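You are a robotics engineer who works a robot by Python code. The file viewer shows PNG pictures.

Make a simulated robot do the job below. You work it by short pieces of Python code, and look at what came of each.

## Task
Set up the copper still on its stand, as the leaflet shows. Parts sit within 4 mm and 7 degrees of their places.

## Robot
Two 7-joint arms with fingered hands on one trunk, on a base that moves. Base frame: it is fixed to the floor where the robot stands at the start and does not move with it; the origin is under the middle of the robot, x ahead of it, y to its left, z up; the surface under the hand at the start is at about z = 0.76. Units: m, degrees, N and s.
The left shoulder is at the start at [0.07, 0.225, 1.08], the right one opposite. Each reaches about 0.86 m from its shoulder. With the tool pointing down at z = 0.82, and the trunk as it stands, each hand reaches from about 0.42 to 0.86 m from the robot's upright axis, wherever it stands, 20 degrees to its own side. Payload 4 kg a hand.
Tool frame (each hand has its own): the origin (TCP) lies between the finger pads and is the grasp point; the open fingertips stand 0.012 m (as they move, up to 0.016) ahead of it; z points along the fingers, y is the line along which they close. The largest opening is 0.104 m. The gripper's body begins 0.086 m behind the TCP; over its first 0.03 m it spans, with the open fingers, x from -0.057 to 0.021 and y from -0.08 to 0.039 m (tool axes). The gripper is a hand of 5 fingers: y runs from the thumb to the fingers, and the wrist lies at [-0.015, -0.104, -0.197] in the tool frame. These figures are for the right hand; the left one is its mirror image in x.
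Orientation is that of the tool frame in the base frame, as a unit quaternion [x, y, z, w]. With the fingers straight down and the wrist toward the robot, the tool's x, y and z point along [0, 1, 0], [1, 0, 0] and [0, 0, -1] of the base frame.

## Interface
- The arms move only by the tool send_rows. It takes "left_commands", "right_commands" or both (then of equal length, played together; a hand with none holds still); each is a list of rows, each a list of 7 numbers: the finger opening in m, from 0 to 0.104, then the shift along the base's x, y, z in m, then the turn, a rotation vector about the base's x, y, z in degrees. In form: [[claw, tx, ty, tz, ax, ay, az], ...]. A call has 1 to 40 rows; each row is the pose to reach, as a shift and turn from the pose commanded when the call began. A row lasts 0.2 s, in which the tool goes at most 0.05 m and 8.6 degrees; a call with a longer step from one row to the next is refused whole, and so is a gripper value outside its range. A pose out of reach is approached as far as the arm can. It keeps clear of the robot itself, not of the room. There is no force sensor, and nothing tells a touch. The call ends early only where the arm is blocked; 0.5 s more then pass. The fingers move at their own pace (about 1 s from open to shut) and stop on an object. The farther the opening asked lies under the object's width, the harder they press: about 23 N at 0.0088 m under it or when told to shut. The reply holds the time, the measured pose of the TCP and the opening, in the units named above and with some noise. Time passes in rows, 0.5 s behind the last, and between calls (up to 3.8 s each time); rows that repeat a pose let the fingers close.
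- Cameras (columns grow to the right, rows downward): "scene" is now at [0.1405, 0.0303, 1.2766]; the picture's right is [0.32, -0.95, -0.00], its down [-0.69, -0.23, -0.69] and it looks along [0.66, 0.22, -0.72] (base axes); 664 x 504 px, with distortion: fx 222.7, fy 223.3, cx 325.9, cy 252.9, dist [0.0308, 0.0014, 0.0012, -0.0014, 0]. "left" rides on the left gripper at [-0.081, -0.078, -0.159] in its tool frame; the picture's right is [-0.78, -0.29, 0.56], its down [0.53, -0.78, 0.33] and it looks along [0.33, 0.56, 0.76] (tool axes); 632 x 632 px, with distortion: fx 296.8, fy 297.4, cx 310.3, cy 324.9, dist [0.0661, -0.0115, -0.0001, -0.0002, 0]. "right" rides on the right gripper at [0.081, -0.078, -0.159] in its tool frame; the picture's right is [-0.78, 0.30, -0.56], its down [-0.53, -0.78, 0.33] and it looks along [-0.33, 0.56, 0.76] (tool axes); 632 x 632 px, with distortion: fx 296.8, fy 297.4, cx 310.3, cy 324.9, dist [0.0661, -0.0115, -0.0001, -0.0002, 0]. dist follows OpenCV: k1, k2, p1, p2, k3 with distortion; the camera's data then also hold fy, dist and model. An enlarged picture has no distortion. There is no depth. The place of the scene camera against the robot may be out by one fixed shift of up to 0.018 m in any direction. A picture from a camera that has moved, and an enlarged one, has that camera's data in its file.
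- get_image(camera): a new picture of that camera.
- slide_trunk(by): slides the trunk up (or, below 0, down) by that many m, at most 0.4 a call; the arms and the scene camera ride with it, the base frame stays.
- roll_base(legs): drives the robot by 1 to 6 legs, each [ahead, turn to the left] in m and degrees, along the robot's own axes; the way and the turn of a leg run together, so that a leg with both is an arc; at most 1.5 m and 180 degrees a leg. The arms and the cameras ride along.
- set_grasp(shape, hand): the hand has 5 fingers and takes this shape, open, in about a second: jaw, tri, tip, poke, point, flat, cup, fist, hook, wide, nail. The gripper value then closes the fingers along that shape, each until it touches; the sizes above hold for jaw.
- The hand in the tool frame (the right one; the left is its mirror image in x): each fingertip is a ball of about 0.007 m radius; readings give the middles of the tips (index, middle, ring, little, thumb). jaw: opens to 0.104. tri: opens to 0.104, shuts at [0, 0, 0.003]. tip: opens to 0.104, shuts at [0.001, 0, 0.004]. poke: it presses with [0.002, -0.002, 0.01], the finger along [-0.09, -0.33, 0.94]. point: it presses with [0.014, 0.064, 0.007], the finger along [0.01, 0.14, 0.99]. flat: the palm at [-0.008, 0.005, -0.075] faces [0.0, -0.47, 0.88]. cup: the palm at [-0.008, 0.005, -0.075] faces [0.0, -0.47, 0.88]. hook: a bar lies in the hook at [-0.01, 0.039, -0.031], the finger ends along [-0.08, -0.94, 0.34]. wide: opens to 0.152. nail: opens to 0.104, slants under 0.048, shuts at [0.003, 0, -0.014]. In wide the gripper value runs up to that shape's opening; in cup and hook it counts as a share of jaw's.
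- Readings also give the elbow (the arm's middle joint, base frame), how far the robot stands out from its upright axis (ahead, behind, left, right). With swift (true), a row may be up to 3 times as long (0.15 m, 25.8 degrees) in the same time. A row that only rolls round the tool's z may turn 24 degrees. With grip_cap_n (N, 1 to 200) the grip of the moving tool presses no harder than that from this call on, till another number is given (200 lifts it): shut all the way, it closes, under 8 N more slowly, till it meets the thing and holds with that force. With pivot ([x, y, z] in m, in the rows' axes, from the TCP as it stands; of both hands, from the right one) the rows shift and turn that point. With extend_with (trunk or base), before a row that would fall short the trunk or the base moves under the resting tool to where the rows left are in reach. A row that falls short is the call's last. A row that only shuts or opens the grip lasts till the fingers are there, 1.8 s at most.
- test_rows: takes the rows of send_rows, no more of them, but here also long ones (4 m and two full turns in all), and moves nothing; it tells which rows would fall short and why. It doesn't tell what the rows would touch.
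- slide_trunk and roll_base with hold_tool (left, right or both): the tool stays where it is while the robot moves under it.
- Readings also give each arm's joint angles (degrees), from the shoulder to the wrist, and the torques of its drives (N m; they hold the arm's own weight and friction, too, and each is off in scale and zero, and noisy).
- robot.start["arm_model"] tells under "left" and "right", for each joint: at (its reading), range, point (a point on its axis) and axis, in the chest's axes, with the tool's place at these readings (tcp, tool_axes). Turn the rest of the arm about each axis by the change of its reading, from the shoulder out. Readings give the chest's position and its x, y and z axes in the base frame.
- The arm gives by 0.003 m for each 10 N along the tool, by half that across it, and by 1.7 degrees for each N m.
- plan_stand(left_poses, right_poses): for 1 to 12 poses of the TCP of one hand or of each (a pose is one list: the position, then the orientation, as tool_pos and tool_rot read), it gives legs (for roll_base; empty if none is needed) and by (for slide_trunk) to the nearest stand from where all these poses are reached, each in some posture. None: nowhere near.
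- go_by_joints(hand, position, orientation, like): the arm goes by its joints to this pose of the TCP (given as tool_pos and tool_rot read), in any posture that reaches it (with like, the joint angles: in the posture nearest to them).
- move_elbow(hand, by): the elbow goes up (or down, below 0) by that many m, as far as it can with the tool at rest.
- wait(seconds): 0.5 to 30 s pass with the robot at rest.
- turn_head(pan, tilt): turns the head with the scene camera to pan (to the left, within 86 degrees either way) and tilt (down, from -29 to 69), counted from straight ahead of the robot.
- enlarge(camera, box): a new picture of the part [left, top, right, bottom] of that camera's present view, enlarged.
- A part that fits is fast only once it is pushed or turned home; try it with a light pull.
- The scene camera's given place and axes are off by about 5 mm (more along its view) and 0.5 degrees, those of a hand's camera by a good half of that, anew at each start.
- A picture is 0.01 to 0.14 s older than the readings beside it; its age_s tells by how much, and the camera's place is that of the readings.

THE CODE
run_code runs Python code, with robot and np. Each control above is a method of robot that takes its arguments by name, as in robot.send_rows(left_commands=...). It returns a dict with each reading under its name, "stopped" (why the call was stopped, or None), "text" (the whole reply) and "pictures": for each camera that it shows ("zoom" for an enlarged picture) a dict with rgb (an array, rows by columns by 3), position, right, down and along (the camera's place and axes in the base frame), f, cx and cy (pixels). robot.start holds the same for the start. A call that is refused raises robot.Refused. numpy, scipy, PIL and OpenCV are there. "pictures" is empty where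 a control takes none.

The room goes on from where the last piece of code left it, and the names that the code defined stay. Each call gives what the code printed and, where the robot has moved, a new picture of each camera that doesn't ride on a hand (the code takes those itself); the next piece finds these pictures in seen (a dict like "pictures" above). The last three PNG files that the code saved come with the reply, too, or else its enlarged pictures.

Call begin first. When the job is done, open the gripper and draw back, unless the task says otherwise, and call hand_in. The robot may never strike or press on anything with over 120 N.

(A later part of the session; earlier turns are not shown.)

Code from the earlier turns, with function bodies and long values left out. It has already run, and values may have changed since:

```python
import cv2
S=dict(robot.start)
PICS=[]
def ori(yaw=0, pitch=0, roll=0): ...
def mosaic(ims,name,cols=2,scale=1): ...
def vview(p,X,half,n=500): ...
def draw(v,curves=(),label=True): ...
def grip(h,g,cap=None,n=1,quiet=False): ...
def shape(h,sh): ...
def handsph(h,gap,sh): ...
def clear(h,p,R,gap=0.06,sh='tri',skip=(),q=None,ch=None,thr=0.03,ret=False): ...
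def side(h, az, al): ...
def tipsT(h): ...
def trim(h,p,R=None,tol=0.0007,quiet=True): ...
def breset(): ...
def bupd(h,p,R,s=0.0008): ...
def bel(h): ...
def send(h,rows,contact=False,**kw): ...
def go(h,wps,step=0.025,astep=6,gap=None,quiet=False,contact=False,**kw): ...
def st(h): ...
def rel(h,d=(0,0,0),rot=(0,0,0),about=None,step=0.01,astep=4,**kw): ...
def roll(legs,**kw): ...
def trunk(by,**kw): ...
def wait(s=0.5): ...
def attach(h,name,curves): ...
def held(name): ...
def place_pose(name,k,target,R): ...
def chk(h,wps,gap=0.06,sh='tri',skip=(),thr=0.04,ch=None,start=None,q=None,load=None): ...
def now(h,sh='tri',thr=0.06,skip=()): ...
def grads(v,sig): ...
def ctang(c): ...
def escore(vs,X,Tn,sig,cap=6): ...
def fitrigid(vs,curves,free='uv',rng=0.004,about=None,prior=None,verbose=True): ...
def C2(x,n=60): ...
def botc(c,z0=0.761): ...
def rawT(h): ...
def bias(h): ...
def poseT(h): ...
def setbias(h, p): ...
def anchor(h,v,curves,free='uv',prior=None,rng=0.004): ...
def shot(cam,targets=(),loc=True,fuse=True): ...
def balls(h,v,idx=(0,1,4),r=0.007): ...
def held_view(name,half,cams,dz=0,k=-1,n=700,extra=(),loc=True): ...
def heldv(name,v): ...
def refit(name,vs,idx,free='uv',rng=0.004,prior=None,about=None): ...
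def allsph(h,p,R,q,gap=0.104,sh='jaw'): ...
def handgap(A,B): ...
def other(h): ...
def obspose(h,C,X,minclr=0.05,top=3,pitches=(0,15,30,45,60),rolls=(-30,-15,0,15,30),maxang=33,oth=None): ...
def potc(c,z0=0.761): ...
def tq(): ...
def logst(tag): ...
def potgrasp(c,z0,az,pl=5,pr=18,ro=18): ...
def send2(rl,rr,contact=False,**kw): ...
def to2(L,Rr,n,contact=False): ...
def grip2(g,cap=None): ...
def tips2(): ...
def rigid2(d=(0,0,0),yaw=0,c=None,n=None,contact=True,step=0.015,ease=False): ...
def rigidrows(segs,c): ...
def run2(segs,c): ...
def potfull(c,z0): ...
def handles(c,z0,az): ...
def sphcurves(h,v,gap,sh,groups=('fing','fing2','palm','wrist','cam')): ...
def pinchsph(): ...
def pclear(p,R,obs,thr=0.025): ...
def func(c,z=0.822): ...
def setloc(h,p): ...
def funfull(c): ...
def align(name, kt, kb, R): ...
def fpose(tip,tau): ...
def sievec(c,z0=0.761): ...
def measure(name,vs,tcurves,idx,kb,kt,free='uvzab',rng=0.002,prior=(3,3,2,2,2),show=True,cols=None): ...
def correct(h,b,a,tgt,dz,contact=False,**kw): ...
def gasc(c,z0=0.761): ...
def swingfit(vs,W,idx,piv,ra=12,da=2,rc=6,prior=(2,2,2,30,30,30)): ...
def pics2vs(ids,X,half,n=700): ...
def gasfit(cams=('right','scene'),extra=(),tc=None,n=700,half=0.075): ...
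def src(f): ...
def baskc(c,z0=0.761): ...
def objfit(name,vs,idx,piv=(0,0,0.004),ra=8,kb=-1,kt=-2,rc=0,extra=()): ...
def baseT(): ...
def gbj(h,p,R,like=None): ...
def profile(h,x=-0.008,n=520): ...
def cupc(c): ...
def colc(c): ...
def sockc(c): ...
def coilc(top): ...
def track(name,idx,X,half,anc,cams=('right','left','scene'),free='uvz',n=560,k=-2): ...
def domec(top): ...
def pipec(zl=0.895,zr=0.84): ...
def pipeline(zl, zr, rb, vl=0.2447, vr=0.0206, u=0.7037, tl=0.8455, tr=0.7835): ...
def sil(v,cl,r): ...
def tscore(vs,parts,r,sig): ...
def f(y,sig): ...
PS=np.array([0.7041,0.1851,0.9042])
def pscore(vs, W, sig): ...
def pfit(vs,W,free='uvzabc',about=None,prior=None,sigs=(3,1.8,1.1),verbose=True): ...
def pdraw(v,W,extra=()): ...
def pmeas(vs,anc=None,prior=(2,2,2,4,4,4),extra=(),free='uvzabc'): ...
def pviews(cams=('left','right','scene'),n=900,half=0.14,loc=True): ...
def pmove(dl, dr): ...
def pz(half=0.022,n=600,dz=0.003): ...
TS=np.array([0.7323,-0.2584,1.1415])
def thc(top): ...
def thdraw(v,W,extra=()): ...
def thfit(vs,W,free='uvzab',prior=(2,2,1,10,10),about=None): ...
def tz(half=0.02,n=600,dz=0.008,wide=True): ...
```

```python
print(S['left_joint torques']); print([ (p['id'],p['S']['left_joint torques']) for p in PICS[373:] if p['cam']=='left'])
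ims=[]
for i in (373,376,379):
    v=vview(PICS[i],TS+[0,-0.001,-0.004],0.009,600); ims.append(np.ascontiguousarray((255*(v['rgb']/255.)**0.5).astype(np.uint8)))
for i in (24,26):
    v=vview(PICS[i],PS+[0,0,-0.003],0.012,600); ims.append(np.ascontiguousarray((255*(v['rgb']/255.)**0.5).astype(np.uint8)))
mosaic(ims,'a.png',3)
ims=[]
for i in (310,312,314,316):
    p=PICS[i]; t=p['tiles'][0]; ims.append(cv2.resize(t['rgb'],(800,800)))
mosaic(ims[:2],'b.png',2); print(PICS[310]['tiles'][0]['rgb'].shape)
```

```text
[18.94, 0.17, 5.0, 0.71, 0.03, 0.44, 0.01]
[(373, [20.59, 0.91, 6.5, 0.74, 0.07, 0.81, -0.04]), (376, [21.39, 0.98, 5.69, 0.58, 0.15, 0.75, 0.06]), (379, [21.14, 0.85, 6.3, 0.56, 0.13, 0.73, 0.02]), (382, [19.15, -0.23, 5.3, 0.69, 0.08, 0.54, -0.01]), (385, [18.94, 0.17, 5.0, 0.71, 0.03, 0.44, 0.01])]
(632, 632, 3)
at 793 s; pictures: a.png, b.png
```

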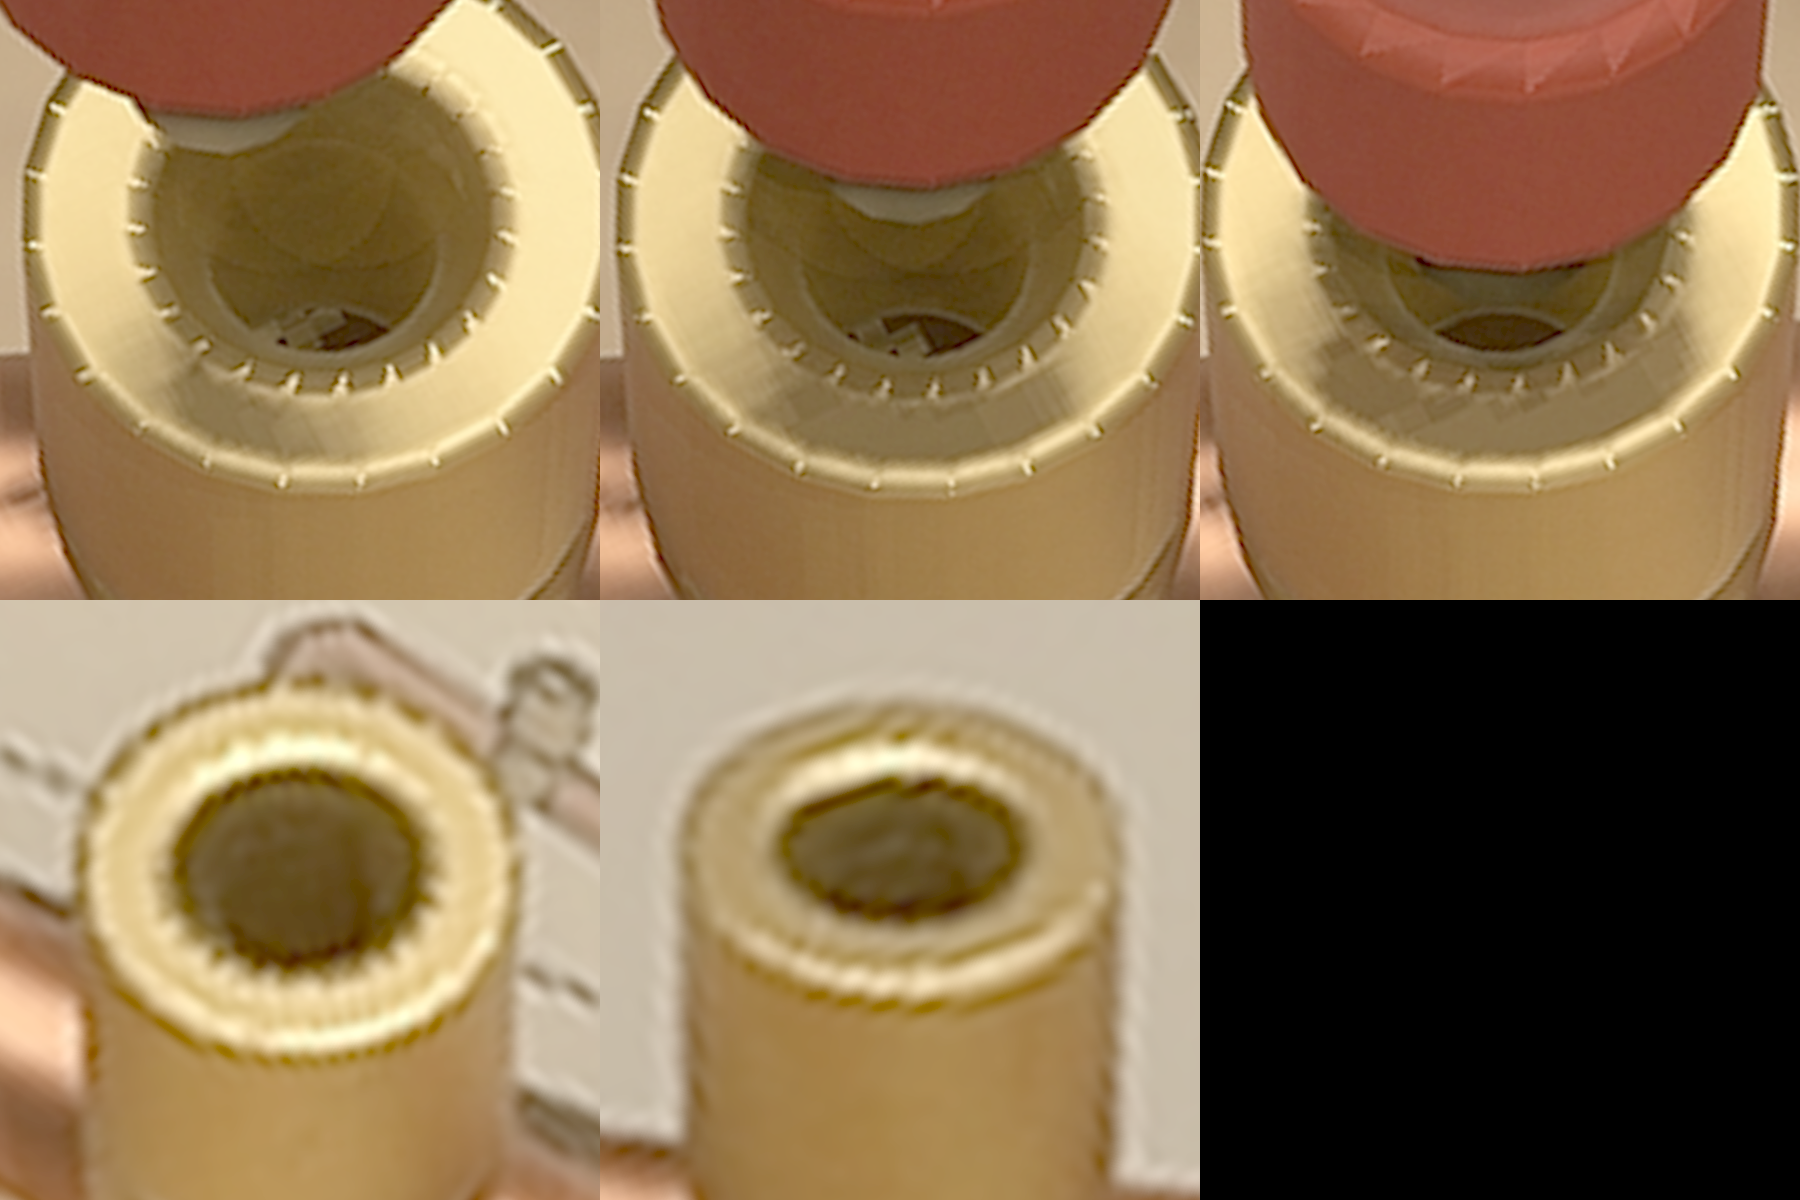

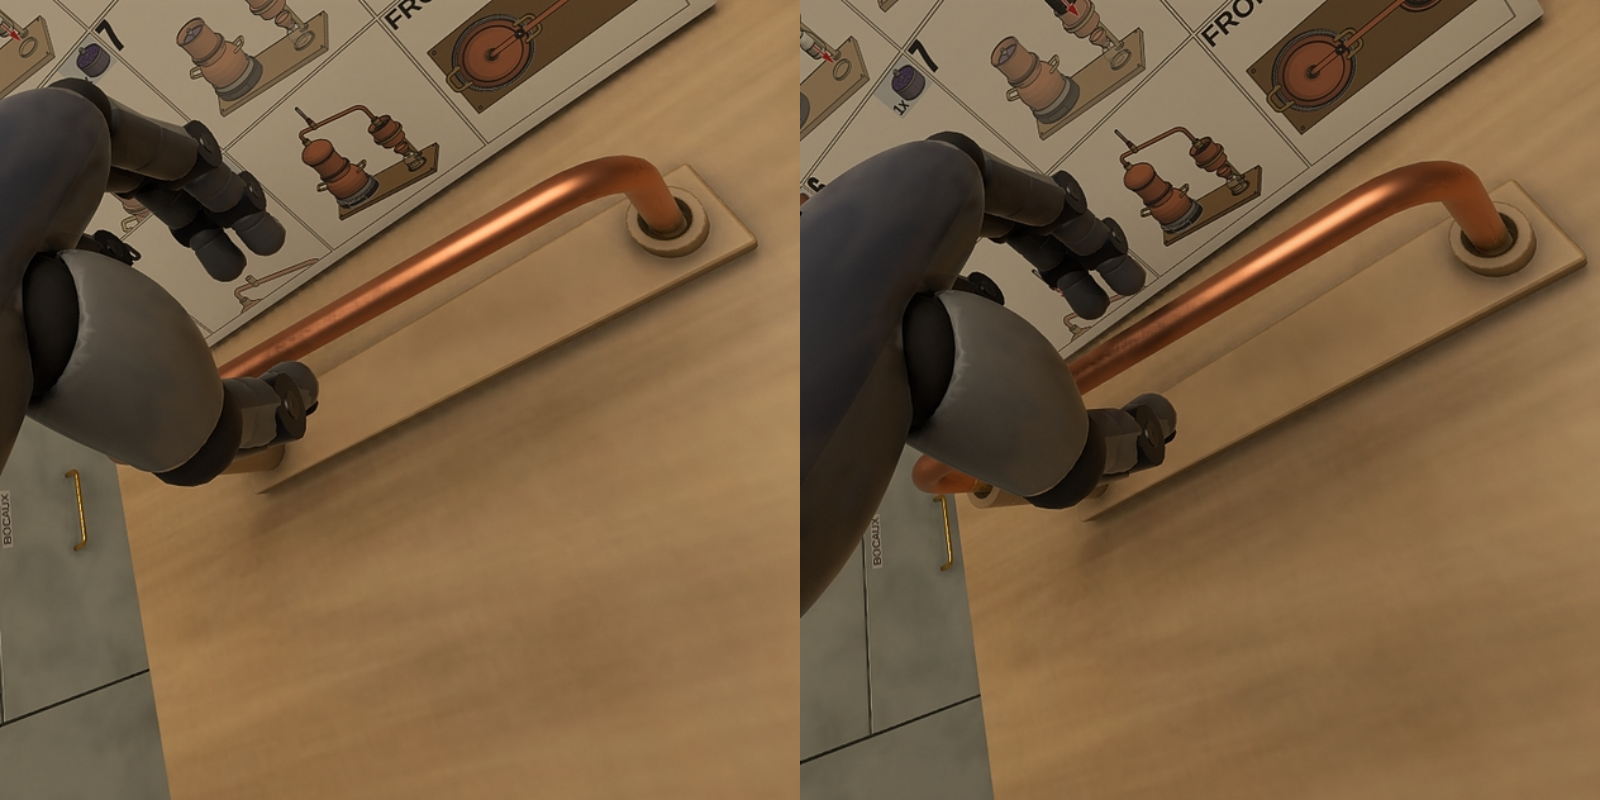

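```python
rel('left',(0,0,0.001),step=0.001,contact=True,quiet=True)
grip('left',0.008); grip('left',0.028)
rel('left',(0,0,0.02),step=0.005); rel('left',(0,0,0.025),step=0.012)
tz(dz=0.003,wide=True)
```

```text
gap 0.0098 [[-0.0079, 0.0112, 0.0033], [0.0091, 0.0137, 0.0044], [0.0245, -0.0072, -0.0542], [0.0373, -0.0087, -0.0628], [-0.0003, -0.0123, 0.0029]]
gap 0.0281 [[-0.0084, 0.0212, 0.0038], [0.009, 0.021, 0.0038], [0.0245, -0.0072, -0.0542], [0.0378, -0.0081, -0.062], [0.0, -0.0222, 0.0031]]
left bel [ 0.7316 -0.2565  1.2304] read-bel [ 0.1 -0.1  0.3] z [-0.055 -0.073 -0.996] gap 0.028 q [ 94  11 -73  52  90 -69  -4] elb [0.43 0.02 1.34]
left bel [ 0.7318 -0.2569  1.2552] read-bel [ 0.5 -1.2 -1. ] z [-0.057 -0.072 -0.996] gap 0.028 q [ 96  10 -72  49  91 -71  -5] elb [0.44 0.01 1.35]
797.9 [[-0.0084, 0.0212, 0.0038], [0.009, 0.021, 0.0038], [0.0245, -0.0072, -0.0542], [0.0378, -0.0081, -0.062], [0.0, -0.0222, 0.0031]]
at 798 s; pictures: scene, b.png
```

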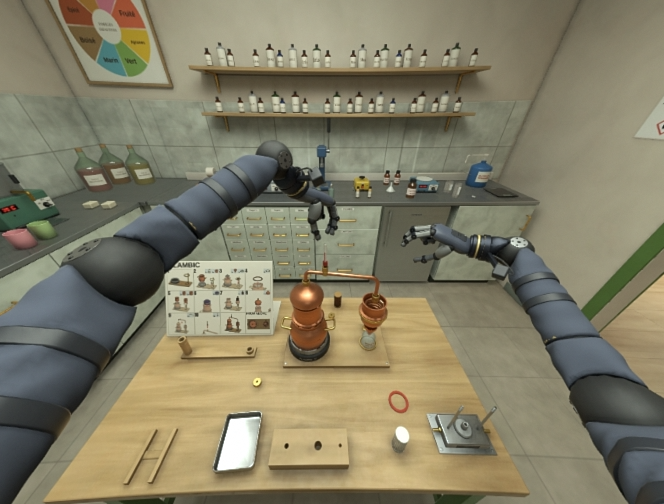

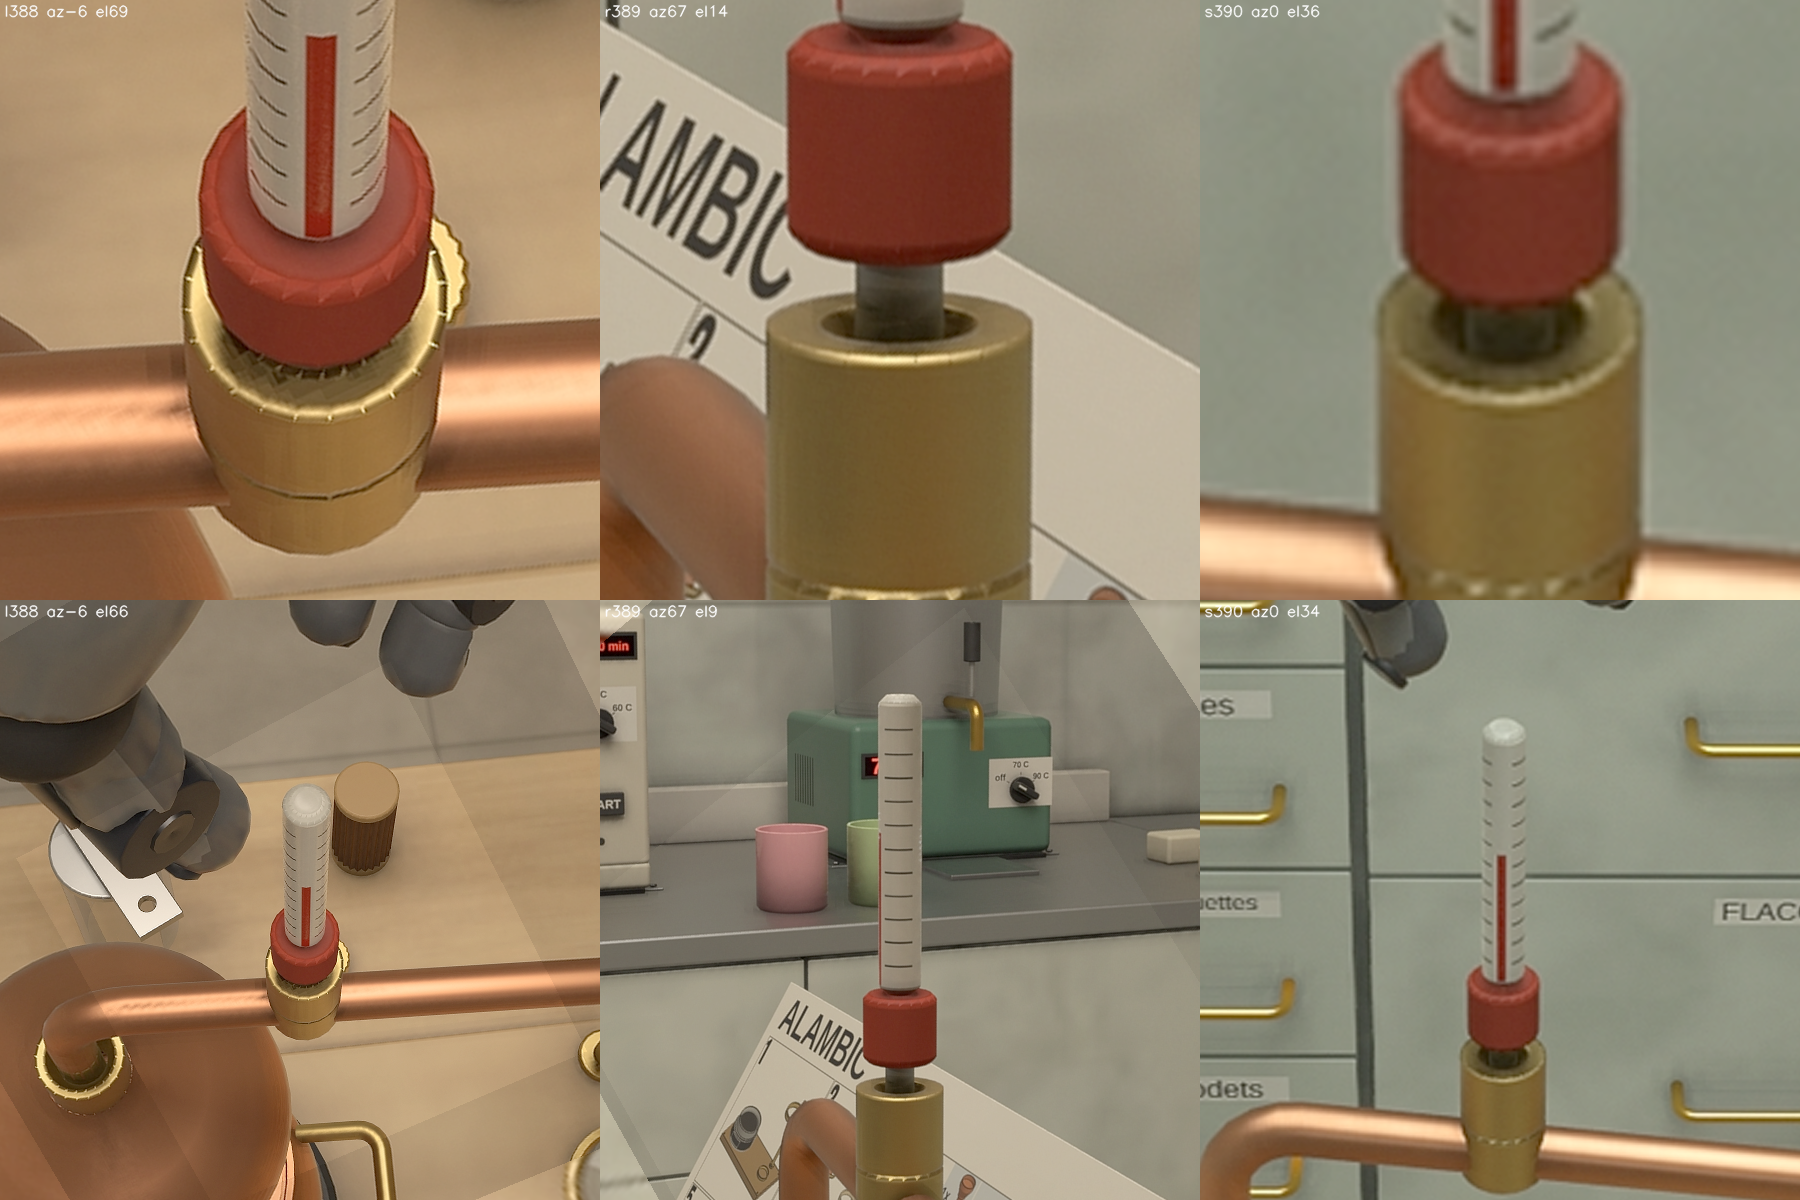

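```python
go('left',[(bel('left')[0]+[0,0,0.02],ori(-45))],step=0.01,astep=2)
shape('left','poke'); print(S['left_fingertips'],S['left_finger_gap'])
TT=TS+[0,0,0.0056+0.0725]
ft=np.array(S['left_fingertips'][0]); Rq=ori(-45)
pq=TT+[0,0,0.007+0.007]-Rq@ft; print(pq)
print(S['text'][-600:])
```

```text
left bel [ 0.7319 -0.257   1.2748] read-bel [-0.3 -0.7 -0.3] z [ 0.002 -0.001 -1.   ] gap 0.028 q [ 99   9 -74  50  87 -72  -3] elb [0.43 0.01 1.37]
[[-0.0023, 0.0046, 0.0038], [0.0091, -0.004, -0.0423], [0.0253, -0.0068, -0.0501], [0.0391, -0.0083, -0.056], [-0.0118, 0.0009, -0.0372]] 0.0
[ 0.7307 -0.2535  1.2374]
ertips: [[0.0092, 0.0303, 0.0042], [-0.0086, 0.0303, 0.0042], [-0.025, -0.0071, -0.0566], [-0.0364, -0.0094, -0.0622], [0.0003, -0.0311, 0.0027]]
right_joint angles: [56.4, 36.7, -23.2, 55.5, 119.4, -68.9, -70.9]
right_joint torques: [17.92, 4.28, 5.26, 6.65, 0.87, 0.34, -0.08]
right_elbow: [0.5594, -0.505, 1.1796]
trunk travel left (down, up): [-0.812, 0.128]
robot x, y, heading: [0.1266, -0.2225, 20.8]
stands out: [0.751, 0.27, 0.336, 0.51]
chest position: [0.1273, -0.221, 1.3131]
chest axes: [[0.936, 0.3521, -0.0002], [-0.3521, 0.936, 0.0001], [0.0002, 0.0, 1.0]]
head pan, tilt: [0.0, 33.0]
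at 801 s; pictures: scene
```

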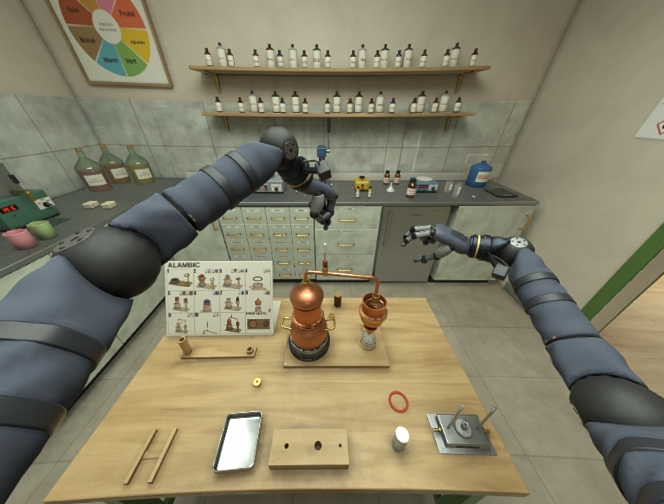

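```python
go('left',[(pq,Rq)],step=0.008); wait(0.5)
def tp(n=600):
    ps=[shot(c,[(TS+[0,0,0.005],0.03),(TT,0.035)],False) for c in ('left','right','scene')]; ims=[]
    for X,hf in [(TT,0.025),(TS+[0,0,0.003],0.02)]:
        for p in ps:
            v=vview(p,X,hf,n); im=draw(v); ims.append(np.ascontiguousarray((255*(im/255.)**0.7).astype(np.uint8)))
    mosaic(ims,'b.png',3); print(S['clock'],S['left_fingertips'][0],S['left_joint torques'])
tp()
```

```text
left bel [ 0.7306 -0.2537  1.2376] read-bel [-0.2 -0.7  0.5] z [ 0.001 -0.001 -1.   ] gap 0.0 q [ 96  12 -76  55  87 -68  -1] elb [0.44 0.02 1.36]
802.4 [-0.0017, 0.0015, 0.003] [21.13, 0.72, 6.55, -0.01, 0.02, 0.76, 0.0]
at 802 s; pictures: scene, b.png
```

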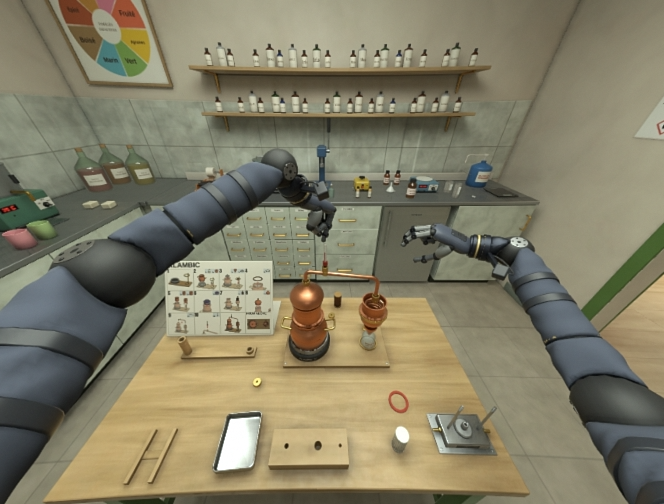

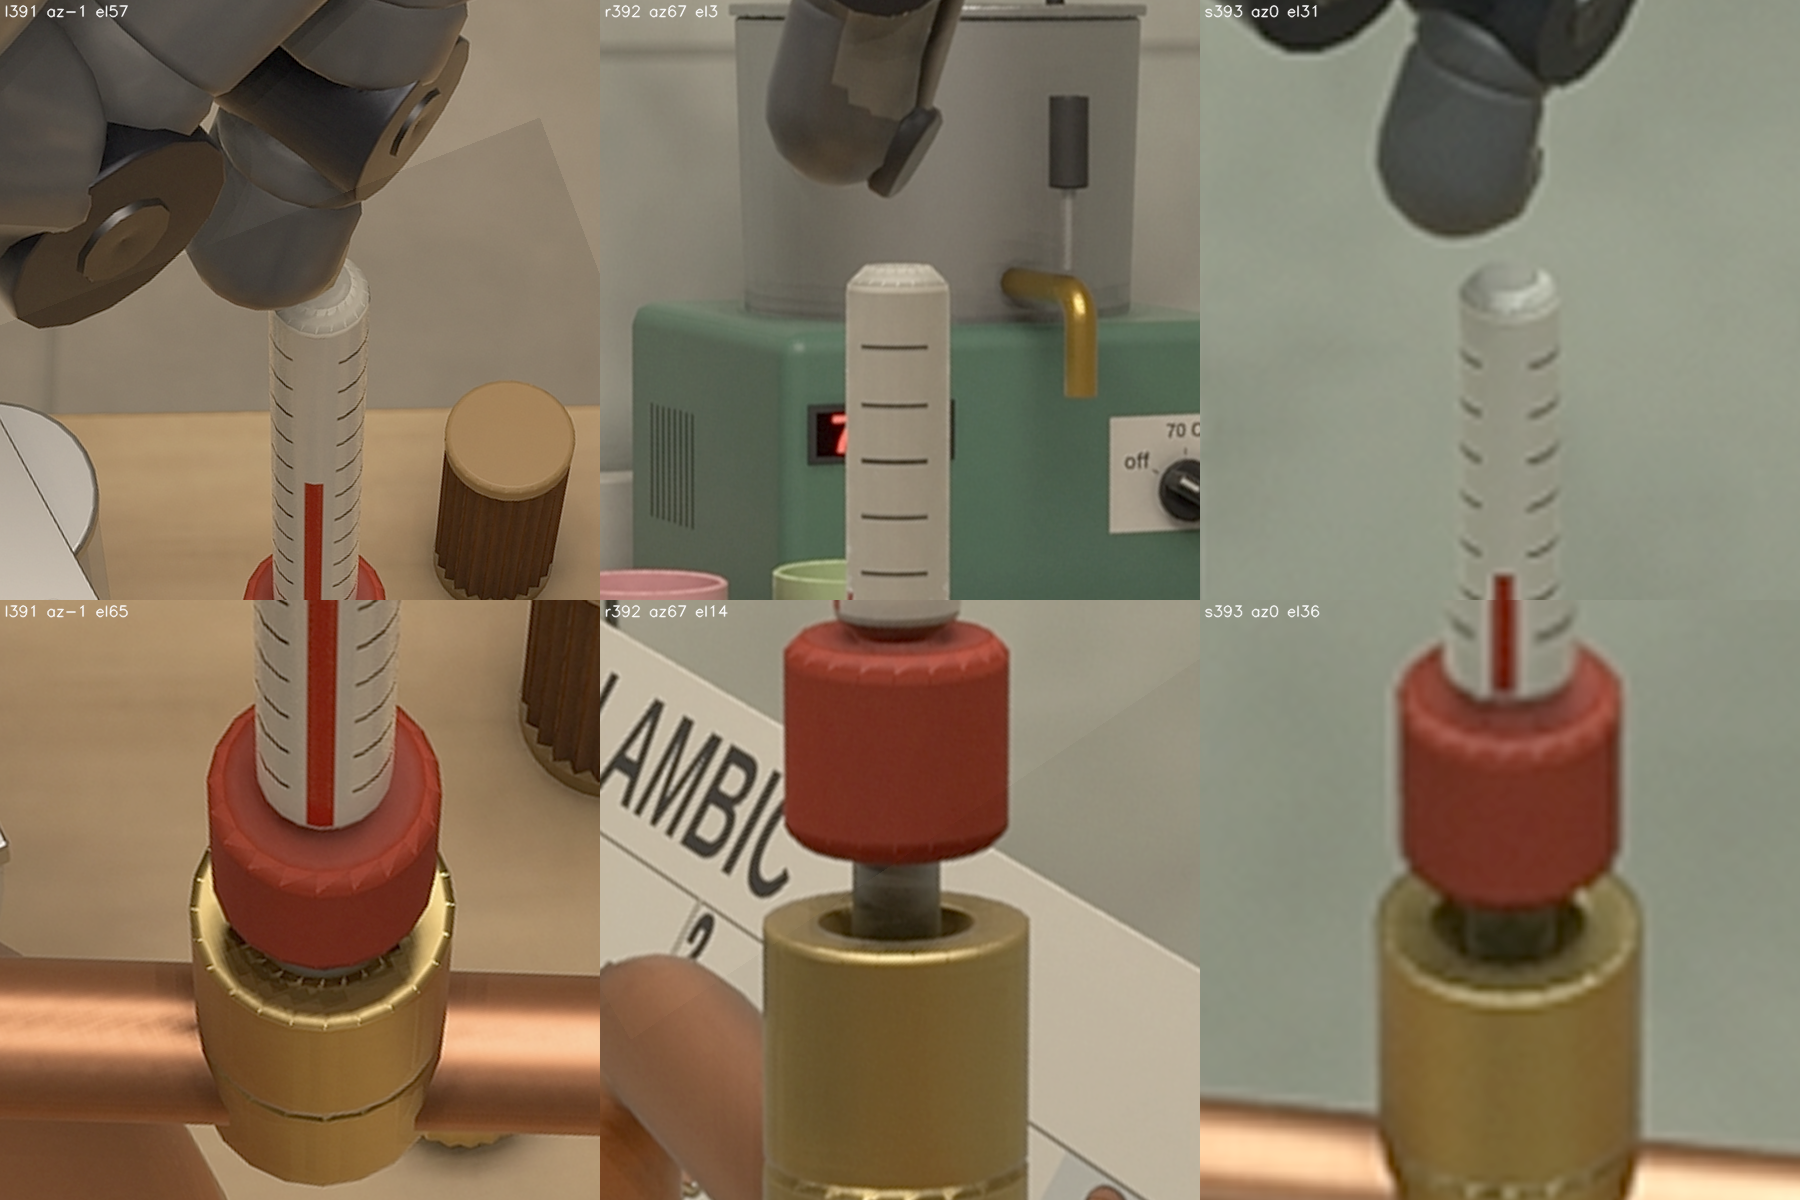

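```python
import inspect
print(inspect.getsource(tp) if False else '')
rel('left',(+0.003,-0.004,-0.002),step=0.002,contact=True)
tp()
print(bel('left'))
```

```text
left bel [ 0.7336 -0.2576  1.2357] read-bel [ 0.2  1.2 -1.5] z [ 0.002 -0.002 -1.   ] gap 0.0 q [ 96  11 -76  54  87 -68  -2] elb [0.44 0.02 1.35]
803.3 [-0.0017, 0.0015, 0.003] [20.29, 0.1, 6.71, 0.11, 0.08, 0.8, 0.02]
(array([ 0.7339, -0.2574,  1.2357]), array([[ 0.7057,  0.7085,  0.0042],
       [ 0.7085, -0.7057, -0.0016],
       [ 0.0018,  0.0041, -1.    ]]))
at 803 s; pictures: scene, b.png
```

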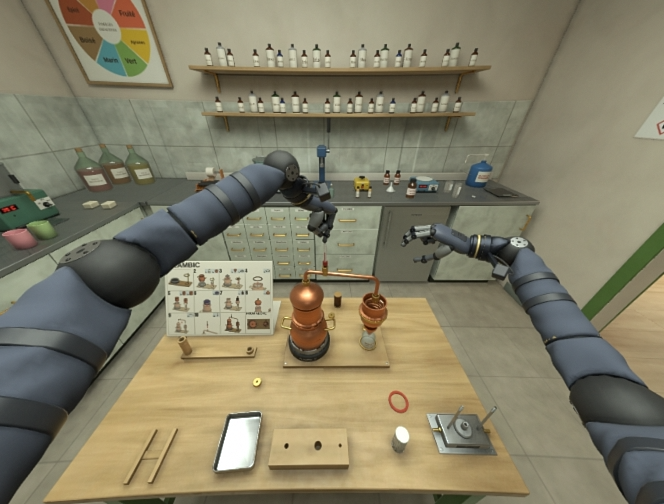

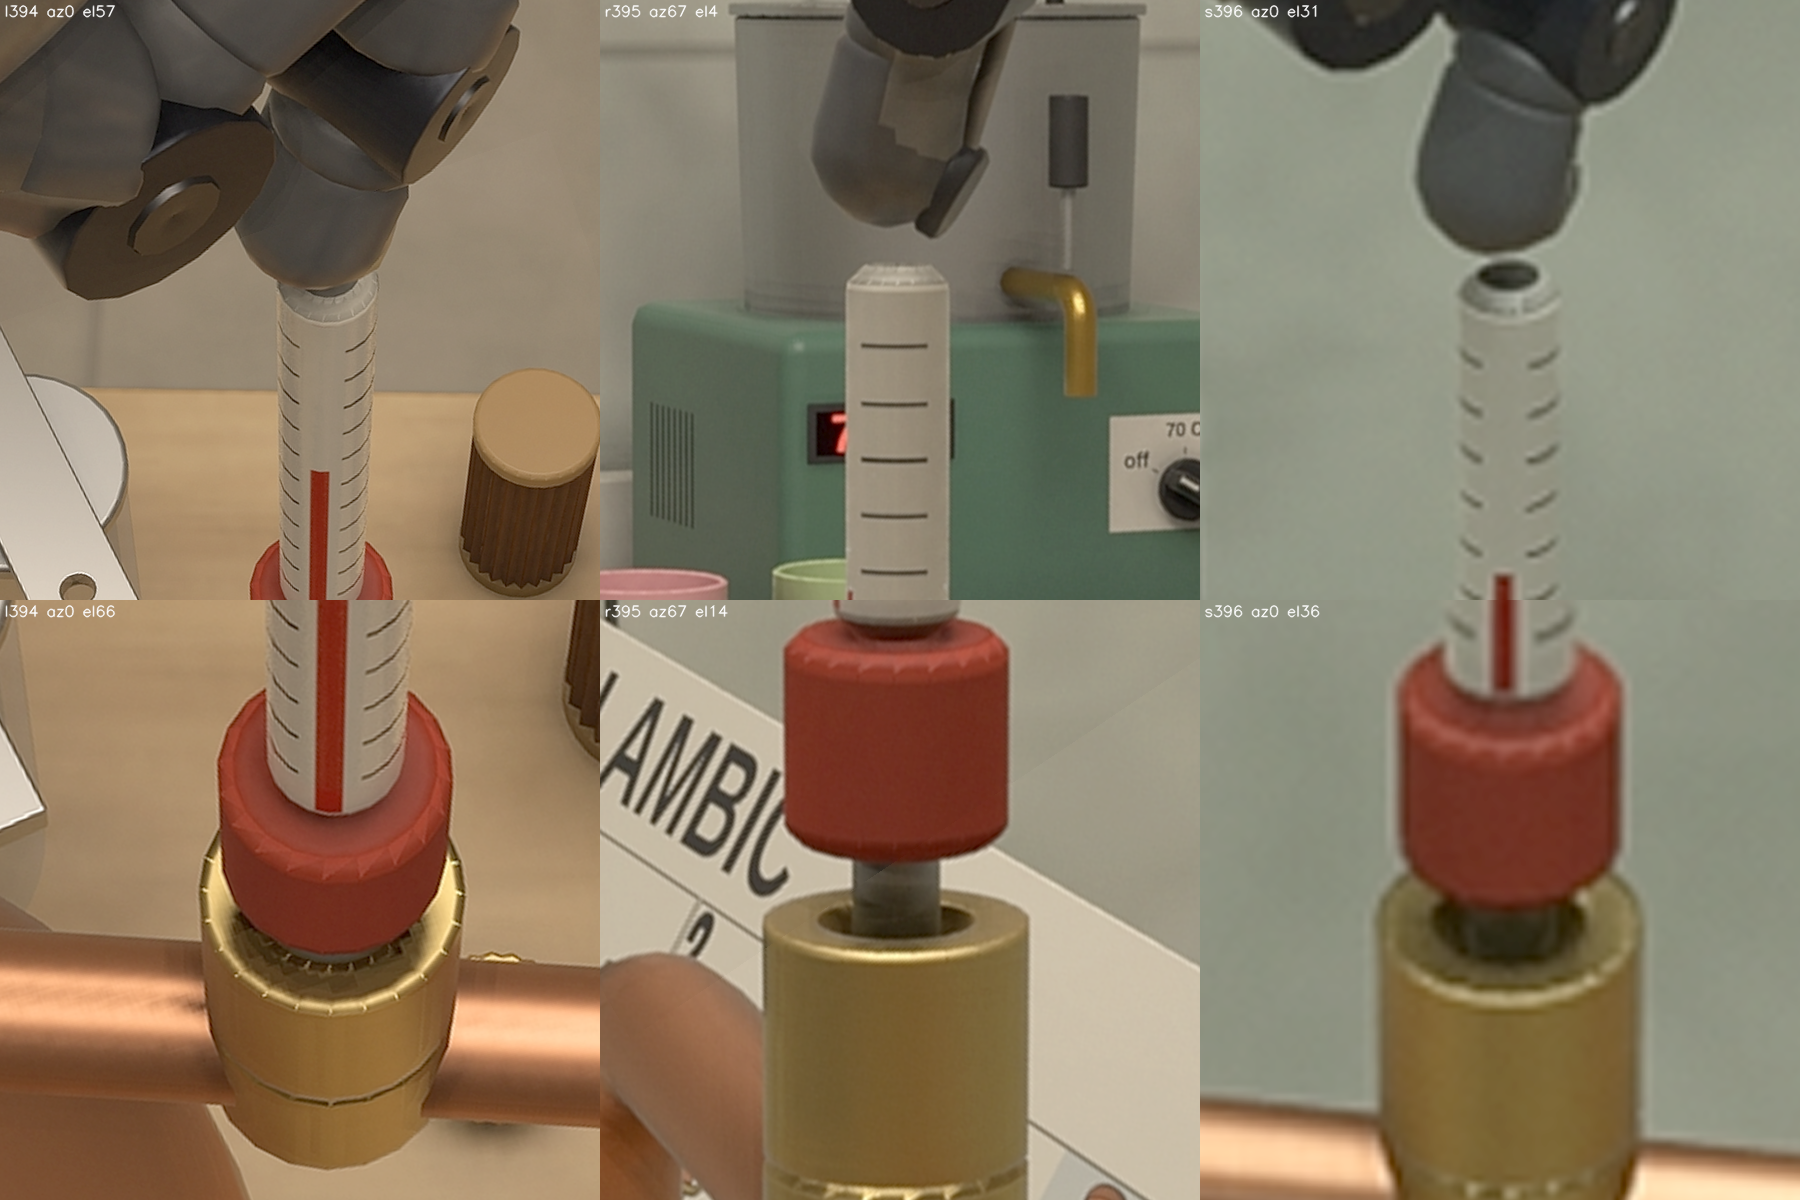

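```python
rel('left',(+0.0006,-0.0006,-0.002),step=0.002,contact=True)
rel('left',(0,0,-0.003),step=0.001,contact=True)
tp()
```

```text
left bel [ 0.7345 -0.258   1.2337] read-bel [-0.2  0.7 -1.8] z [ 0.004 -0.002 -1.   ] gap 0.0 q [ 96  11 -76  54  87 -68  -2] elb [0.43 0.02 1.35]
left bel [ 0.7345 -0.258   1.2307] read-bel [-0.3  0.3  1.2] z [ 0.004 -0.002 -1.   ] gap 0.0 q [ 95  11 -76  54  86 -68  -2] elb [0.44 0.02 1.35]
805.2 [-0.0025, 0.0002, 0.0022] [18.62, 0.91, 5.29, 0.5, -0.11, 0.32, 0.0]
at 805 s; pictures: scene, b.png
```

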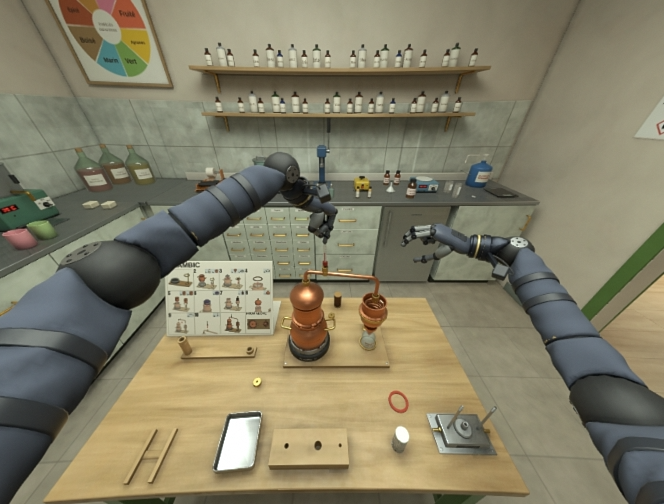

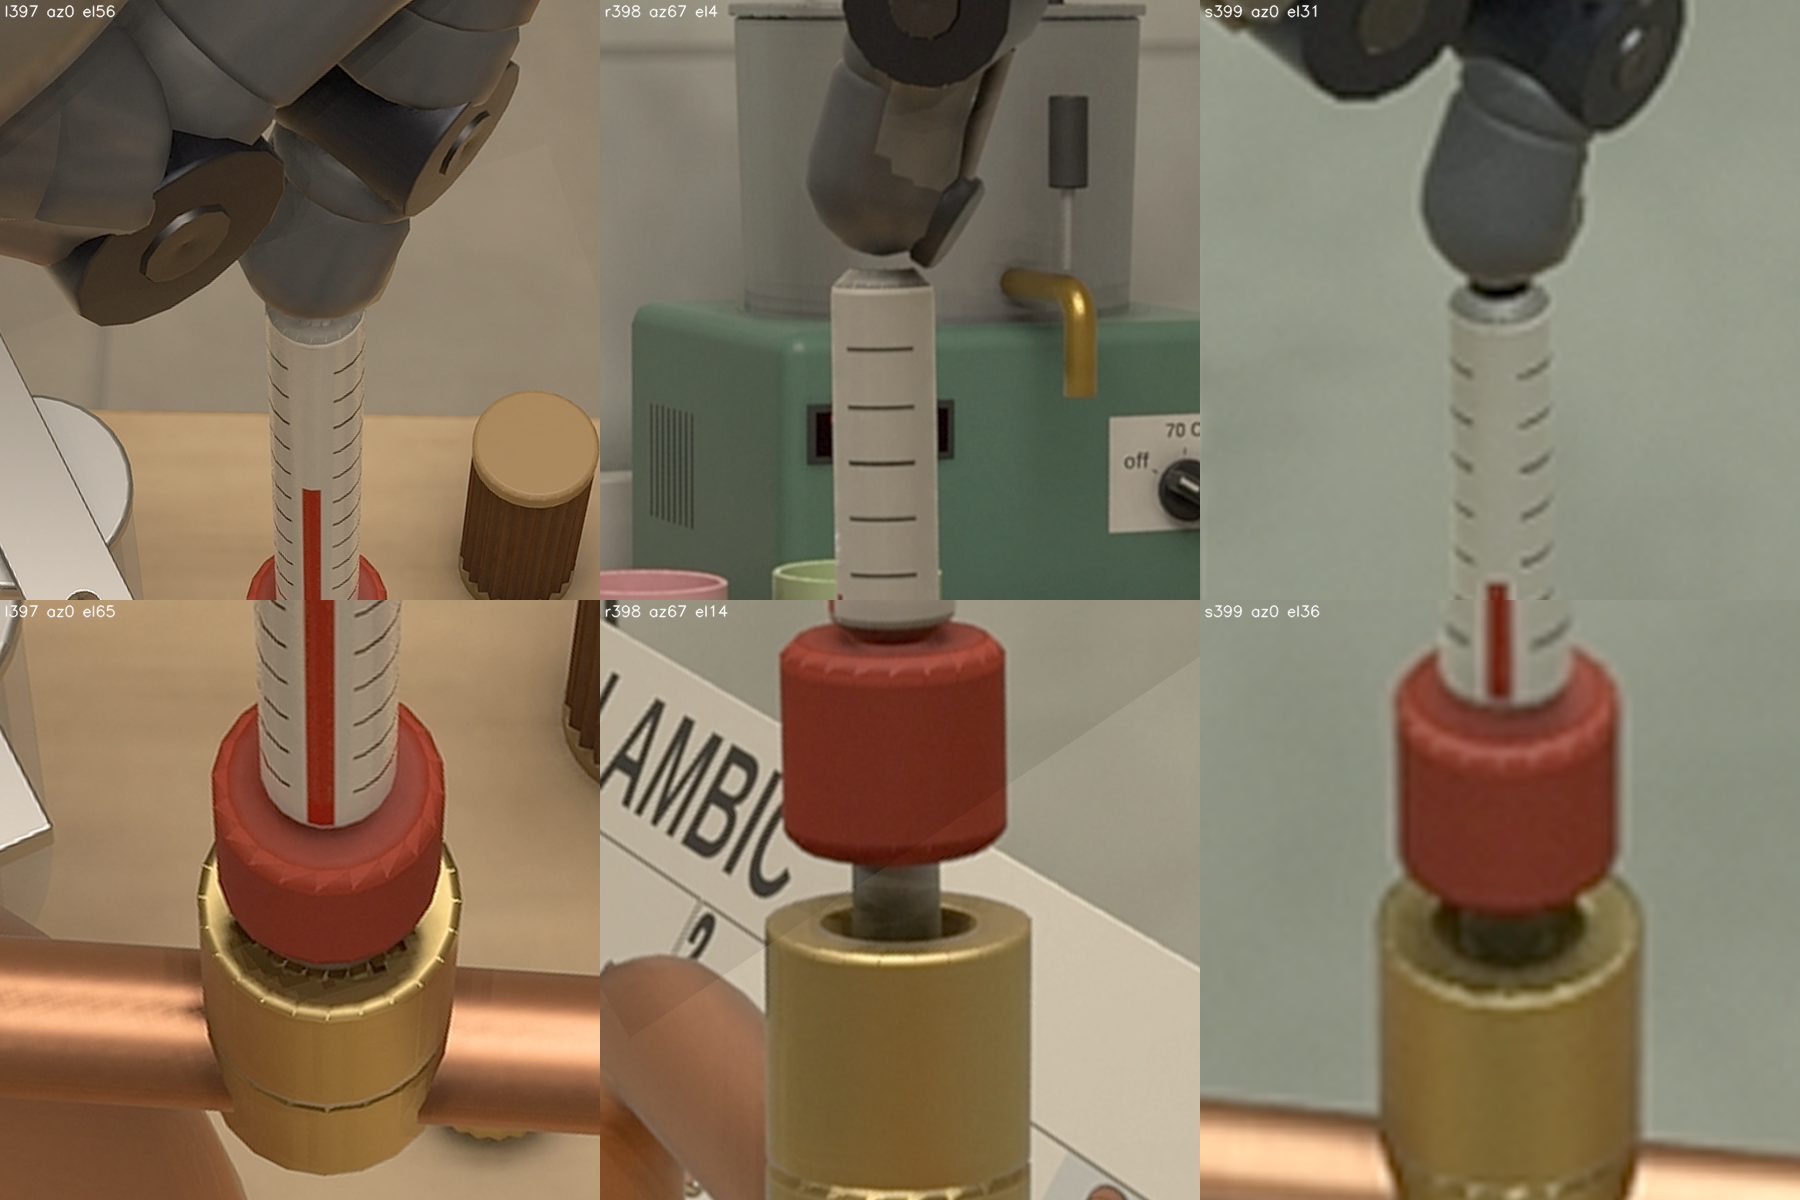

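```python
rel('left',(+0.0006,-0.0005,-0.002),step=0.001,contact=True)
tp()
```

```text
left bel [ 0.7349 -0.2586  1.229 ] read-bel [-0.1  0.1  2.1] z [ 0.006 -0.003 -1.   ] gap 0.0 q [ 95  11 -76  54  86 -68  -2] elb [0.44 0.02 1.35]
806.0 [-0.003, -0.0009, 0.0027] [17.29, 0.09, 4.83, -0.01, -0.06, 0.2, -0.04]
at 806 s; pictures: scene, b.png
```

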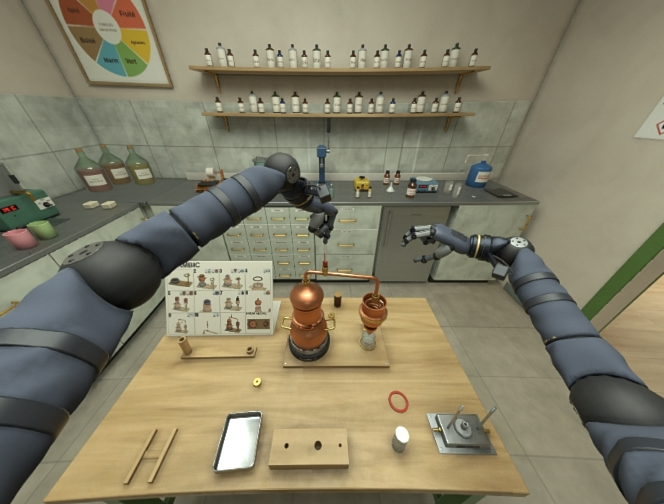

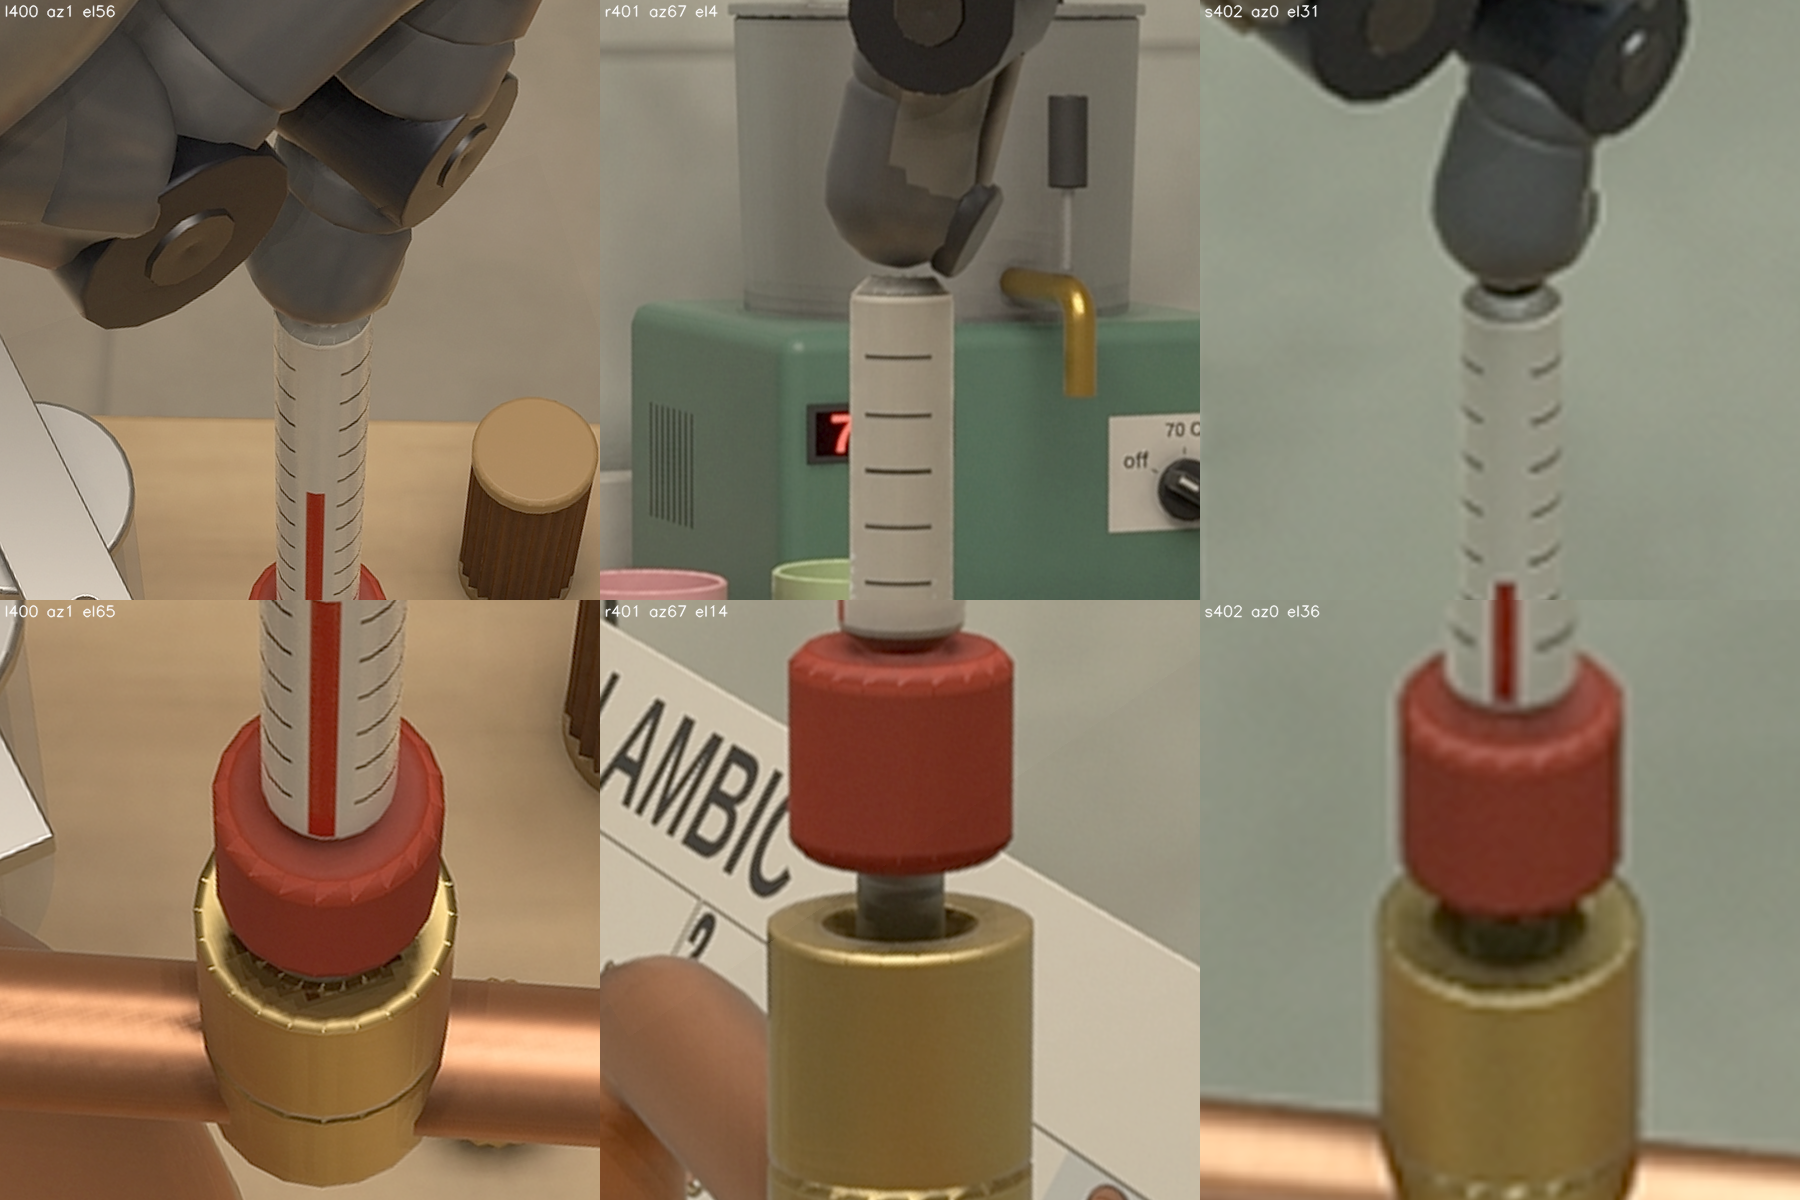

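```python
rel('left',(0,0,-0.0025),step=0.001,contact=True)
tp()
```

```text
left bel [ 0.7351 -0.2584  1.2269] read-bel [-2.2 -0.9  2.9] z [ 0.006 -0.004 -1.   ] gap 0.0 q [ 95  11 -76  54  86 -68  -2] elb [0.44 0.02 1.35]
806.8 [-0.0022, -0.0002, 0.0028] [16.78, 0.94, 4.44, 0.23, -0.12, 0.11, -0.03]
at 807 s; pictures: scene, b.png
```

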